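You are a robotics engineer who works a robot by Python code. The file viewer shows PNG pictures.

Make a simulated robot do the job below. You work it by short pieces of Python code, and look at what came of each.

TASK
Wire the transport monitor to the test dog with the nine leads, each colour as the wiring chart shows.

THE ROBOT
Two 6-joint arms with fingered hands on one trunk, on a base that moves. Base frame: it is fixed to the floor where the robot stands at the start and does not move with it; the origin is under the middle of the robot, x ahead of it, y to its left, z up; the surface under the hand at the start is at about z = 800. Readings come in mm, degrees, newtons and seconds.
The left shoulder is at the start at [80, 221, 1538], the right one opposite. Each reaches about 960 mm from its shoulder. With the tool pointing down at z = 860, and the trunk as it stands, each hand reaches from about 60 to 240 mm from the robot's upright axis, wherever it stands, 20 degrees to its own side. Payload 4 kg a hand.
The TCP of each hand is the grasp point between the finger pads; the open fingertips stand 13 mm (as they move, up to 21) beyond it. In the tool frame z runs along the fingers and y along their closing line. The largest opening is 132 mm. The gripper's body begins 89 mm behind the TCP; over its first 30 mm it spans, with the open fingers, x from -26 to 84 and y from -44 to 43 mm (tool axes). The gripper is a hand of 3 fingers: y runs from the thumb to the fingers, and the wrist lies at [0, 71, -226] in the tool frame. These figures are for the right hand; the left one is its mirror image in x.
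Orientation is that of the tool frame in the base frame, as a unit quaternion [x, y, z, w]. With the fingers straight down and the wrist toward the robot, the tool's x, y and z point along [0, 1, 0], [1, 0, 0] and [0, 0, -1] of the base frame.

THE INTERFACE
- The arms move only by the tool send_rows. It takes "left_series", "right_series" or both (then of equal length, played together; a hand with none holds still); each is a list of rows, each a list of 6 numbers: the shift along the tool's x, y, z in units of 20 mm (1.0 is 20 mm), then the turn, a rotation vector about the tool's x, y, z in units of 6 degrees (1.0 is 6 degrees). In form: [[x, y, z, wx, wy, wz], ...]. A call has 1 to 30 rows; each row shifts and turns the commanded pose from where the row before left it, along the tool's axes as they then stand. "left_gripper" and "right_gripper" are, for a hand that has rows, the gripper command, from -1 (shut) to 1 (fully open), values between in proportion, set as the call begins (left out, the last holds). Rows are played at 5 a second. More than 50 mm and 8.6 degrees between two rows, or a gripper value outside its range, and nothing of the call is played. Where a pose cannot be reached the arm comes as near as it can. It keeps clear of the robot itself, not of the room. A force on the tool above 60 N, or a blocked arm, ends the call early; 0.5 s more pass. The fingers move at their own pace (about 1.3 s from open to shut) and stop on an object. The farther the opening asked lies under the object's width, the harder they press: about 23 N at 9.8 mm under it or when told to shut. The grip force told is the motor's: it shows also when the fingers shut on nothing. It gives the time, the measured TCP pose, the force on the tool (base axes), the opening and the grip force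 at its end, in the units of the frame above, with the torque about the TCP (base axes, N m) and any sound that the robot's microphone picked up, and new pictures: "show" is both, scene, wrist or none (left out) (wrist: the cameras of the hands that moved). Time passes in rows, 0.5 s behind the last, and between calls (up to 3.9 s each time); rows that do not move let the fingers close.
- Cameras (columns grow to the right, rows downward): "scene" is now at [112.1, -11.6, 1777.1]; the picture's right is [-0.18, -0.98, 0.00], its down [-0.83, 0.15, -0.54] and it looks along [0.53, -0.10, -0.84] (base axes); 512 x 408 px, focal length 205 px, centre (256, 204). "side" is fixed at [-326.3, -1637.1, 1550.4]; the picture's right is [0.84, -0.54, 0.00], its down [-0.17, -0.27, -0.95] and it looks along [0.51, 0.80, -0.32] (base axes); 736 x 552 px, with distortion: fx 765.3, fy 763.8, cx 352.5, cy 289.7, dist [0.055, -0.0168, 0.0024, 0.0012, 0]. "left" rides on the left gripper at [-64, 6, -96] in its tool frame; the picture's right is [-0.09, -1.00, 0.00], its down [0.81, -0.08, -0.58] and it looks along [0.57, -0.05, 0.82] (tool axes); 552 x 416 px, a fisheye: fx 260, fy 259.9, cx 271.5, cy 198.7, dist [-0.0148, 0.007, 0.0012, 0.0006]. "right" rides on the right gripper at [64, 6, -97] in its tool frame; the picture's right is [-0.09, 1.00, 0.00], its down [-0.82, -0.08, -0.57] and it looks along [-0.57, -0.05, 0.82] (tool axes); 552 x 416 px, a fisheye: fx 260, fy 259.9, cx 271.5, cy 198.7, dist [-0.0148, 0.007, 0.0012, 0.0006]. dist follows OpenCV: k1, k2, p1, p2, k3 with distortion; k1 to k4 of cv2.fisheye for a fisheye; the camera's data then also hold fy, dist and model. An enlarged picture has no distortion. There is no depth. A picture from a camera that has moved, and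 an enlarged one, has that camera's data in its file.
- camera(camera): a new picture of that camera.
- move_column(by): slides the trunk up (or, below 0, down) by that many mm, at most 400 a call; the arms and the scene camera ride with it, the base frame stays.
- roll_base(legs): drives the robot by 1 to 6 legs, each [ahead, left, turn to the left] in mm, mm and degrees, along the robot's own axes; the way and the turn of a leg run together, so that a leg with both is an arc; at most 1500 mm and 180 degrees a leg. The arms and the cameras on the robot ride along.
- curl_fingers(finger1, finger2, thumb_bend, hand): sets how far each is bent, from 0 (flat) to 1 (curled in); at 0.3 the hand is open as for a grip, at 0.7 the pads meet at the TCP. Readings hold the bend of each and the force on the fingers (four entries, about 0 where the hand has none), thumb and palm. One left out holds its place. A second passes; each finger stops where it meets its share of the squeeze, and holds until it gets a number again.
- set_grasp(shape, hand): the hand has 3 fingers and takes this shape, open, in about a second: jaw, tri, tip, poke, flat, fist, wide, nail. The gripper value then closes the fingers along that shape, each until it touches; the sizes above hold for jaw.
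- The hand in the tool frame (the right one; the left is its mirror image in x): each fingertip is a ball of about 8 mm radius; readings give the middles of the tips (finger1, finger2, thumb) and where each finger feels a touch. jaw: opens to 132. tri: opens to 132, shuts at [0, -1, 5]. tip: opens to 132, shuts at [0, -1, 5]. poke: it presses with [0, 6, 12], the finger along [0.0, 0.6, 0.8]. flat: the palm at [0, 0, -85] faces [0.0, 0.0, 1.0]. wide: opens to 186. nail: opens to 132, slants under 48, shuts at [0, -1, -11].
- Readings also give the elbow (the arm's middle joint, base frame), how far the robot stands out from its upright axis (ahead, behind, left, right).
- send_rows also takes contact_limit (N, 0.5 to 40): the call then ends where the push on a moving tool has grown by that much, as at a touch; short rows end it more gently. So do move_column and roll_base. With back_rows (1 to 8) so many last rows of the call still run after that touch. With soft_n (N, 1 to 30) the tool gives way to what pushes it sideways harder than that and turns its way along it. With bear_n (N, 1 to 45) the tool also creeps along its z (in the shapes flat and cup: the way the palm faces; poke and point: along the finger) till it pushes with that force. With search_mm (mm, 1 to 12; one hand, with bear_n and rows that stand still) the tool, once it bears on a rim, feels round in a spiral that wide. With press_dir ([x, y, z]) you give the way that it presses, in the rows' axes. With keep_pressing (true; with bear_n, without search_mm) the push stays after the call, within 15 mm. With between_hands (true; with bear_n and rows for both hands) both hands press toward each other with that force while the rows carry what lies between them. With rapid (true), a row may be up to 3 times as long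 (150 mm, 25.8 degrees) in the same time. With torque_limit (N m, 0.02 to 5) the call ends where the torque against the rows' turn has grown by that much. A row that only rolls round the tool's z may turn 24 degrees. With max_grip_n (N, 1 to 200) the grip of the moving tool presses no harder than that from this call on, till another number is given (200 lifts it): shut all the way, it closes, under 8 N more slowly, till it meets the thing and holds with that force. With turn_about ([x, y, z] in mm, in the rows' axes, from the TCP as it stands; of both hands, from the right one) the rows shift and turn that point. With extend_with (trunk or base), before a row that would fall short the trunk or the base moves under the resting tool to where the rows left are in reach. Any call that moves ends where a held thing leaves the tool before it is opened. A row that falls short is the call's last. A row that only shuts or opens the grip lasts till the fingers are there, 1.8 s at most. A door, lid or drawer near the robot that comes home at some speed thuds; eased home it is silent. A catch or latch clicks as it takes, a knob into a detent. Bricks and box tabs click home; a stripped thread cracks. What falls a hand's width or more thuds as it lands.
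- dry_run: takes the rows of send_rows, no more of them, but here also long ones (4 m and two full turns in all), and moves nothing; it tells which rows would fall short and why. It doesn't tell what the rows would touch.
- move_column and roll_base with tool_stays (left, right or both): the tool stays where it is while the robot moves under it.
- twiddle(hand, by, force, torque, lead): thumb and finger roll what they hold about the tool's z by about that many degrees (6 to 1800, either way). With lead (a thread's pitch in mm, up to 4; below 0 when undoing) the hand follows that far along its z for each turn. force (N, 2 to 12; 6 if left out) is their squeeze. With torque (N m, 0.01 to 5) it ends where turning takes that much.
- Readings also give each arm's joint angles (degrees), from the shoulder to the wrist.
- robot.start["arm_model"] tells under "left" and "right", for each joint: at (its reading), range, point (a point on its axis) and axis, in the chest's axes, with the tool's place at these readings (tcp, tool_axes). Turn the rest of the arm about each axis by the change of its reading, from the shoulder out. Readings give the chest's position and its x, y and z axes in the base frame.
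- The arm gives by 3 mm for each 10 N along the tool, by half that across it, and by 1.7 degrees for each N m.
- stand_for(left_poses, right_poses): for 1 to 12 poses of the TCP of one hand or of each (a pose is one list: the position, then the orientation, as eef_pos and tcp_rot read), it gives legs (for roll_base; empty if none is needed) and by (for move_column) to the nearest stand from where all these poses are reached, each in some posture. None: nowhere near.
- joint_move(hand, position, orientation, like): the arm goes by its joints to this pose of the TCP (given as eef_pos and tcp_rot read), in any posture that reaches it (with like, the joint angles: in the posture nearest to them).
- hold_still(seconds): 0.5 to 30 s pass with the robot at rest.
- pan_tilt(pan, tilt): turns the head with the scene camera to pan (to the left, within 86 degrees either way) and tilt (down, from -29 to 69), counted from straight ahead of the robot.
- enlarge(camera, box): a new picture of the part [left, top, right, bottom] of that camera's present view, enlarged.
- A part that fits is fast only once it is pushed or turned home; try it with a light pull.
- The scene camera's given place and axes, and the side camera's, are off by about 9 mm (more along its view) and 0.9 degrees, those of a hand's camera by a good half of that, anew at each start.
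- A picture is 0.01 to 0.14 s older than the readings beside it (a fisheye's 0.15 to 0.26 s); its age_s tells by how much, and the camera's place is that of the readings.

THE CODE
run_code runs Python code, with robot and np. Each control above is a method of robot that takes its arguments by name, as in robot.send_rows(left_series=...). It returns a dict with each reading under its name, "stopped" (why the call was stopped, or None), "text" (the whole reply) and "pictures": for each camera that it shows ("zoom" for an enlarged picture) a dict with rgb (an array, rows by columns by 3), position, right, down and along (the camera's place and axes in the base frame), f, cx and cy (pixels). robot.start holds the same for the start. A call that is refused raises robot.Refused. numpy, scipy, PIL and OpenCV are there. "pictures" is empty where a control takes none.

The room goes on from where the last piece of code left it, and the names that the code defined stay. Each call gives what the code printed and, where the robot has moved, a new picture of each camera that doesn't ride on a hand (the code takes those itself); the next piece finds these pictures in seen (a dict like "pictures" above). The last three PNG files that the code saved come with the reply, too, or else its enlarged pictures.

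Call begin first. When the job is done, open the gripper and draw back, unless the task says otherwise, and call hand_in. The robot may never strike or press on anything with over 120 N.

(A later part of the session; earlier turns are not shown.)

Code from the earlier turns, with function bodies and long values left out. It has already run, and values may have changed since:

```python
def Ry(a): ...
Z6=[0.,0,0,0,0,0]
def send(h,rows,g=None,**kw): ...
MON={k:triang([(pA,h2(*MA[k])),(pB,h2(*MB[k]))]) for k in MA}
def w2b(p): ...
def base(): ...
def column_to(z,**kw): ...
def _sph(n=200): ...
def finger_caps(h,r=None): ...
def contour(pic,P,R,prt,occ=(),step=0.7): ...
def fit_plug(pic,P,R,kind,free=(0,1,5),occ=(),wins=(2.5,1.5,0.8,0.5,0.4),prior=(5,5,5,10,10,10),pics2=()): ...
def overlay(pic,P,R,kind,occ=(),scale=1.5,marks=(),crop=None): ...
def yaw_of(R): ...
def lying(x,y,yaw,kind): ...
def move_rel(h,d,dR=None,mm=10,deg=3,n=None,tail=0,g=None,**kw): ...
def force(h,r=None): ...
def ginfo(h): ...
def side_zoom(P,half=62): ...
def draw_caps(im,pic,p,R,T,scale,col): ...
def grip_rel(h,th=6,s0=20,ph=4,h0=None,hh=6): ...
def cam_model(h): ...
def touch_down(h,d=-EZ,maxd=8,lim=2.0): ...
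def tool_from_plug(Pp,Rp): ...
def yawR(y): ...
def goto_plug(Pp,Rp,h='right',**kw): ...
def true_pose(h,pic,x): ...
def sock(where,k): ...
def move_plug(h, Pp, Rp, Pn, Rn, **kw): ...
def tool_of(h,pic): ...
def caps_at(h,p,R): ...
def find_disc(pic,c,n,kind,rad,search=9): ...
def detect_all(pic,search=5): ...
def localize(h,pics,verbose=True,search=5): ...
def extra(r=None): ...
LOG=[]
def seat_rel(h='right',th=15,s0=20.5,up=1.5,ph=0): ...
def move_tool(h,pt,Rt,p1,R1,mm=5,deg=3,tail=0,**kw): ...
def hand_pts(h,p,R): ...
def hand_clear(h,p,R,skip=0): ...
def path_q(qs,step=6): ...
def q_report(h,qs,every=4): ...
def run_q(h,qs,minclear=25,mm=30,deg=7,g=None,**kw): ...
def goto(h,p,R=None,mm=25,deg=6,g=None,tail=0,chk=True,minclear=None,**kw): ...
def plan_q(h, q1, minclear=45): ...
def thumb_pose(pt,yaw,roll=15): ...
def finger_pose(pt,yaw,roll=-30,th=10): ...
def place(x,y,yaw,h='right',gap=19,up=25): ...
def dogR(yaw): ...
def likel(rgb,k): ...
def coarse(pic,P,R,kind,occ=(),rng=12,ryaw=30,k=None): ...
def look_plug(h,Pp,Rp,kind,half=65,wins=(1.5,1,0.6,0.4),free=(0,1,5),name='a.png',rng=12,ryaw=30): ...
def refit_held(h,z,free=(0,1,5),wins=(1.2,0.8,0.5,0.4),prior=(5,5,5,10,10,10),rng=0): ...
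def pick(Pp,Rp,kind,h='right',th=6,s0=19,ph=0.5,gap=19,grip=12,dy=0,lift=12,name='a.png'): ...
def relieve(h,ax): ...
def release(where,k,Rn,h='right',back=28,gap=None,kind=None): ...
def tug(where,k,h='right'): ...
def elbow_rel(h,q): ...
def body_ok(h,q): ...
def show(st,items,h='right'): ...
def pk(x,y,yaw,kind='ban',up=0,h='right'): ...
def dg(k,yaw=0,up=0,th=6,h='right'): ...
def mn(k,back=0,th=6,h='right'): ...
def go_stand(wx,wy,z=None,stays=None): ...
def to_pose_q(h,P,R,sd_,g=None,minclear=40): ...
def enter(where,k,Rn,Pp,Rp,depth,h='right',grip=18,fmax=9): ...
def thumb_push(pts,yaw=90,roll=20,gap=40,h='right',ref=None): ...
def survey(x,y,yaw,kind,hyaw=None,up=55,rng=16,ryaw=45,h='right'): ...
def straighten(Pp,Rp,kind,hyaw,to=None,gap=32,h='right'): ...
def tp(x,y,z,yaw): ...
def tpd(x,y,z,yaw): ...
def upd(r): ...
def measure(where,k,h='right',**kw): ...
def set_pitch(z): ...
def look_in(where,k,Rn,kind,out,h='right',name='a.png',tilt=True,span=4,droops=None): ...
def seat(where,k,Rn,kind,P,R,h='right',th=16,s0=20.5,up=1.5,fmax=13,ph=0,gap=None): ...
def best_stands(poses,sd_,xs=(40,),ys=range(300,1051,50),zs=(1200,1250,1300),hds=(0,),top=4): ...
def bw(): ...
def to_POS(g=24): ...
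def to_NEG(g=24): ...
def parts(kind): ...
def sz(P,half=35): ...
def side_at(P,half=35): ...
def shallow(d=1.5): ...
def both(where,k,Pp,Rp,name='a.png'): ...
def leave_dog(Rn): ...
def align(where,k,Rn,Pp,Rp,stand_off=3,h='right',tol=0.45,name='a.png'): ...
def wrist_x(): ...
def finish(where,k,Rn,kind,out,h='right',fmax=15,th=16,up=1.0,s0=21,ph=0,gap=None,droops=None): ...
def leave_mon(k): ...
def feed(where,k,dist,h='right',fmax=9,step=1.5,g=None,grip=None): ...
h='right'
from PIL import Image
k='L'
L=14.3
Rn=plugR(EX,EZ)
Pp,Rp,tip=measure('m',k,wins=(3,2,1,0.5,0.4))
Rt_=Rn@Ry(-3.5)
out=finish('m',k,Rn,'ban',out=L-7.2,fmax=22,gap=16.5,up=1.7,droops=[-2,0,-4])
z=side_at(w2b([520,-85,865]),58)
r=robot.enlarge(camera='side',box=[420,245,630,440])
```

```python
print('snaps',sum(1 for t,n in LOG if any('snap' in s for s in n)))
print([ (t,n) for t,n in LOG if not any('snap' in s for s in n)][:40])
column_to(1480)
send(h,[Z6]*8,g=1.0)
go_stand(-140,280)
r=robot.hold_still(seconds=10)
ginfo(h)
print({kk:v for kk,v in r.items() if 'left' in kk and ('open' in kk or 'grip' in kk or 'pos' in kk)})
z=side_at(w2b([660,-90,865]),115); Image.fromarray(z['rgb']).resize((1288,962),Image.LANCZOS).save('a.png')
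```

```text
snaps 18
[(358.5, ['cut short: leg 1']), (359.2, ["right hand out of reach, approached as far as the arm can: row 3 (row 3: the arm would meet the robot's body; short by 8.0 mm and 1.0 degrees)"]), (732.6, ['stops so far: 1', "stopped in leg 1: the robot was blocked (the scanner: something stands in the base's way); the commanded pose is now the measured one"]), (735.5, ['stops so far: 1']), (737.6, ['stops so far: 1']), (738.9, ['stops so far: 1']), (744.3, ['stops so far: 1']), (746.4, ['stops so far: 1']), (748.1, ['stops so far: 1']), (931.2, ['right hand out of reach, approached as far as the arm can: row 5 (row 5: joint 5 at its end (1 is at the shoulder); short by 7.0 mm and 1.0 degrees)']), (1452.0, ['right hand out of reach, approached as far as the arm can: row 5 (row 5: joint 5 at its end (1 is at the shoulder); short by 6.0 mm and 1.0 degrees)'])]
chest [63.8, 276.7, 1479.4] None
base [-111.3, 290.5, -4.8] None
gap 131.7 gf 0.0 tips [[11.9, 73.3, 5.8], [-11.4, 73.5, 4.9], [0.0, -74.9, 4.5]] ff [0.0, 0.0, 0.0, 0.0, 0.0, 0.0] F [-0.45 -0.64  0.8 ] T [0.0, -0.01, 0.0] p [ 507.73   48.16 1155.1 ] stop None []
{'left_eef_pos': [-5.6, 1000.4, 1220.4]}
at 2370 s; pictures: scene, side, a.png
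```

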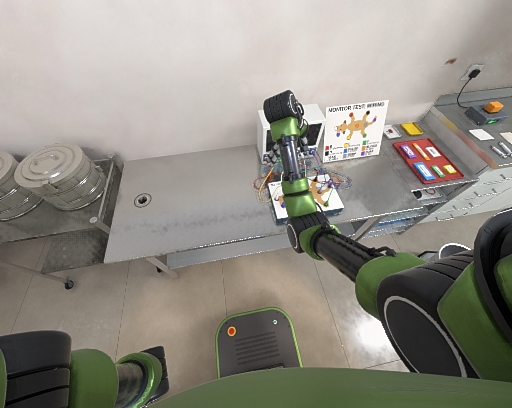

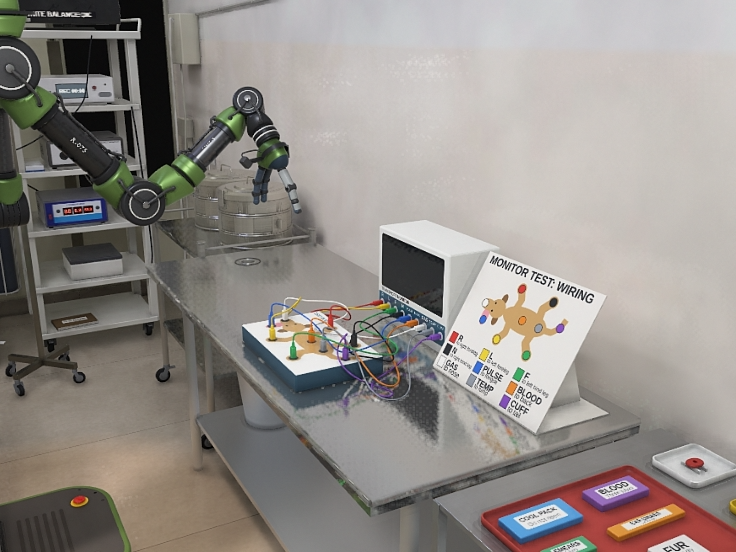

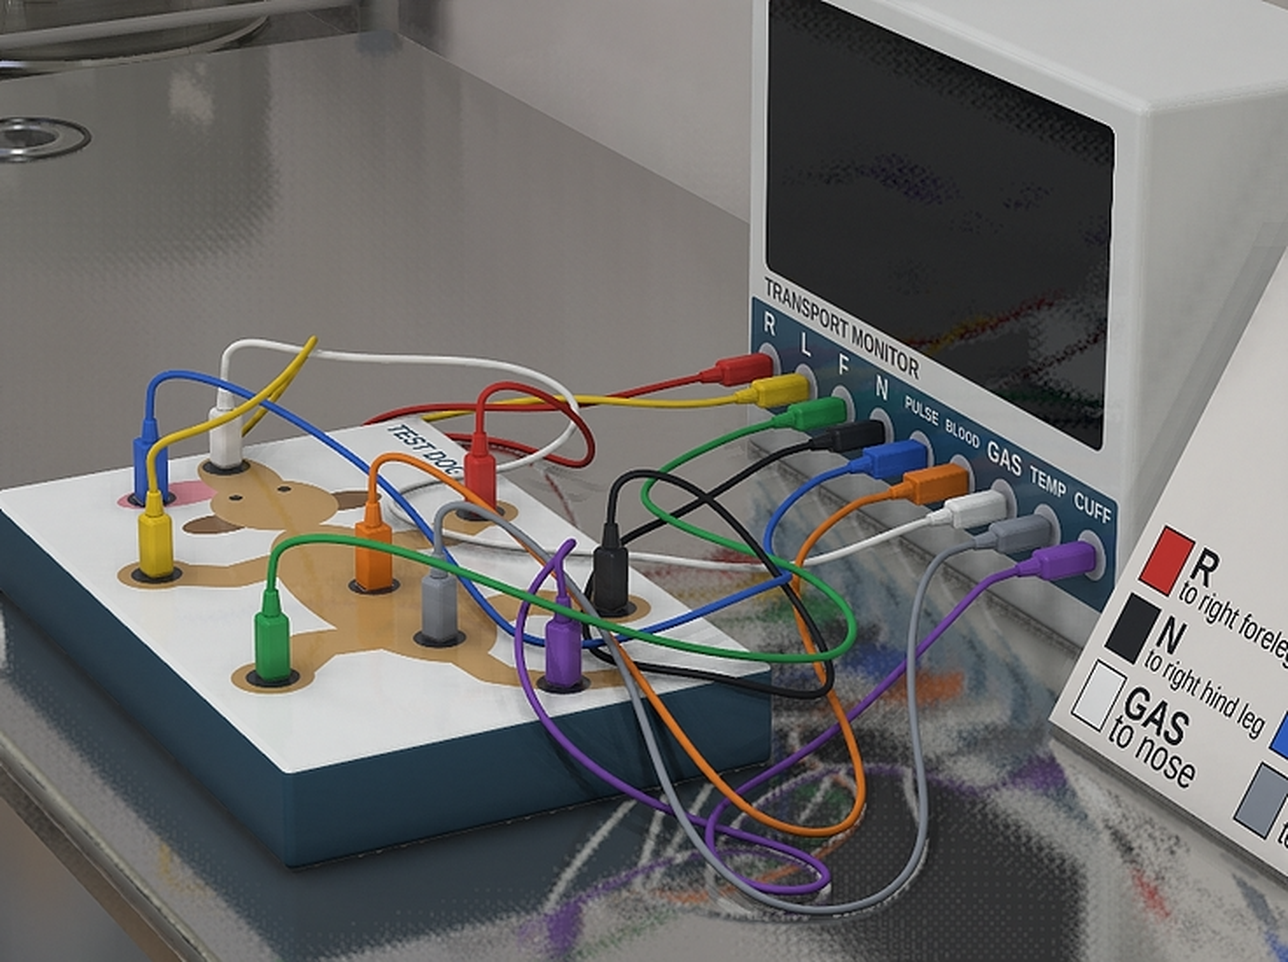

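Request:
hand_in()

```text
Handed in.
```

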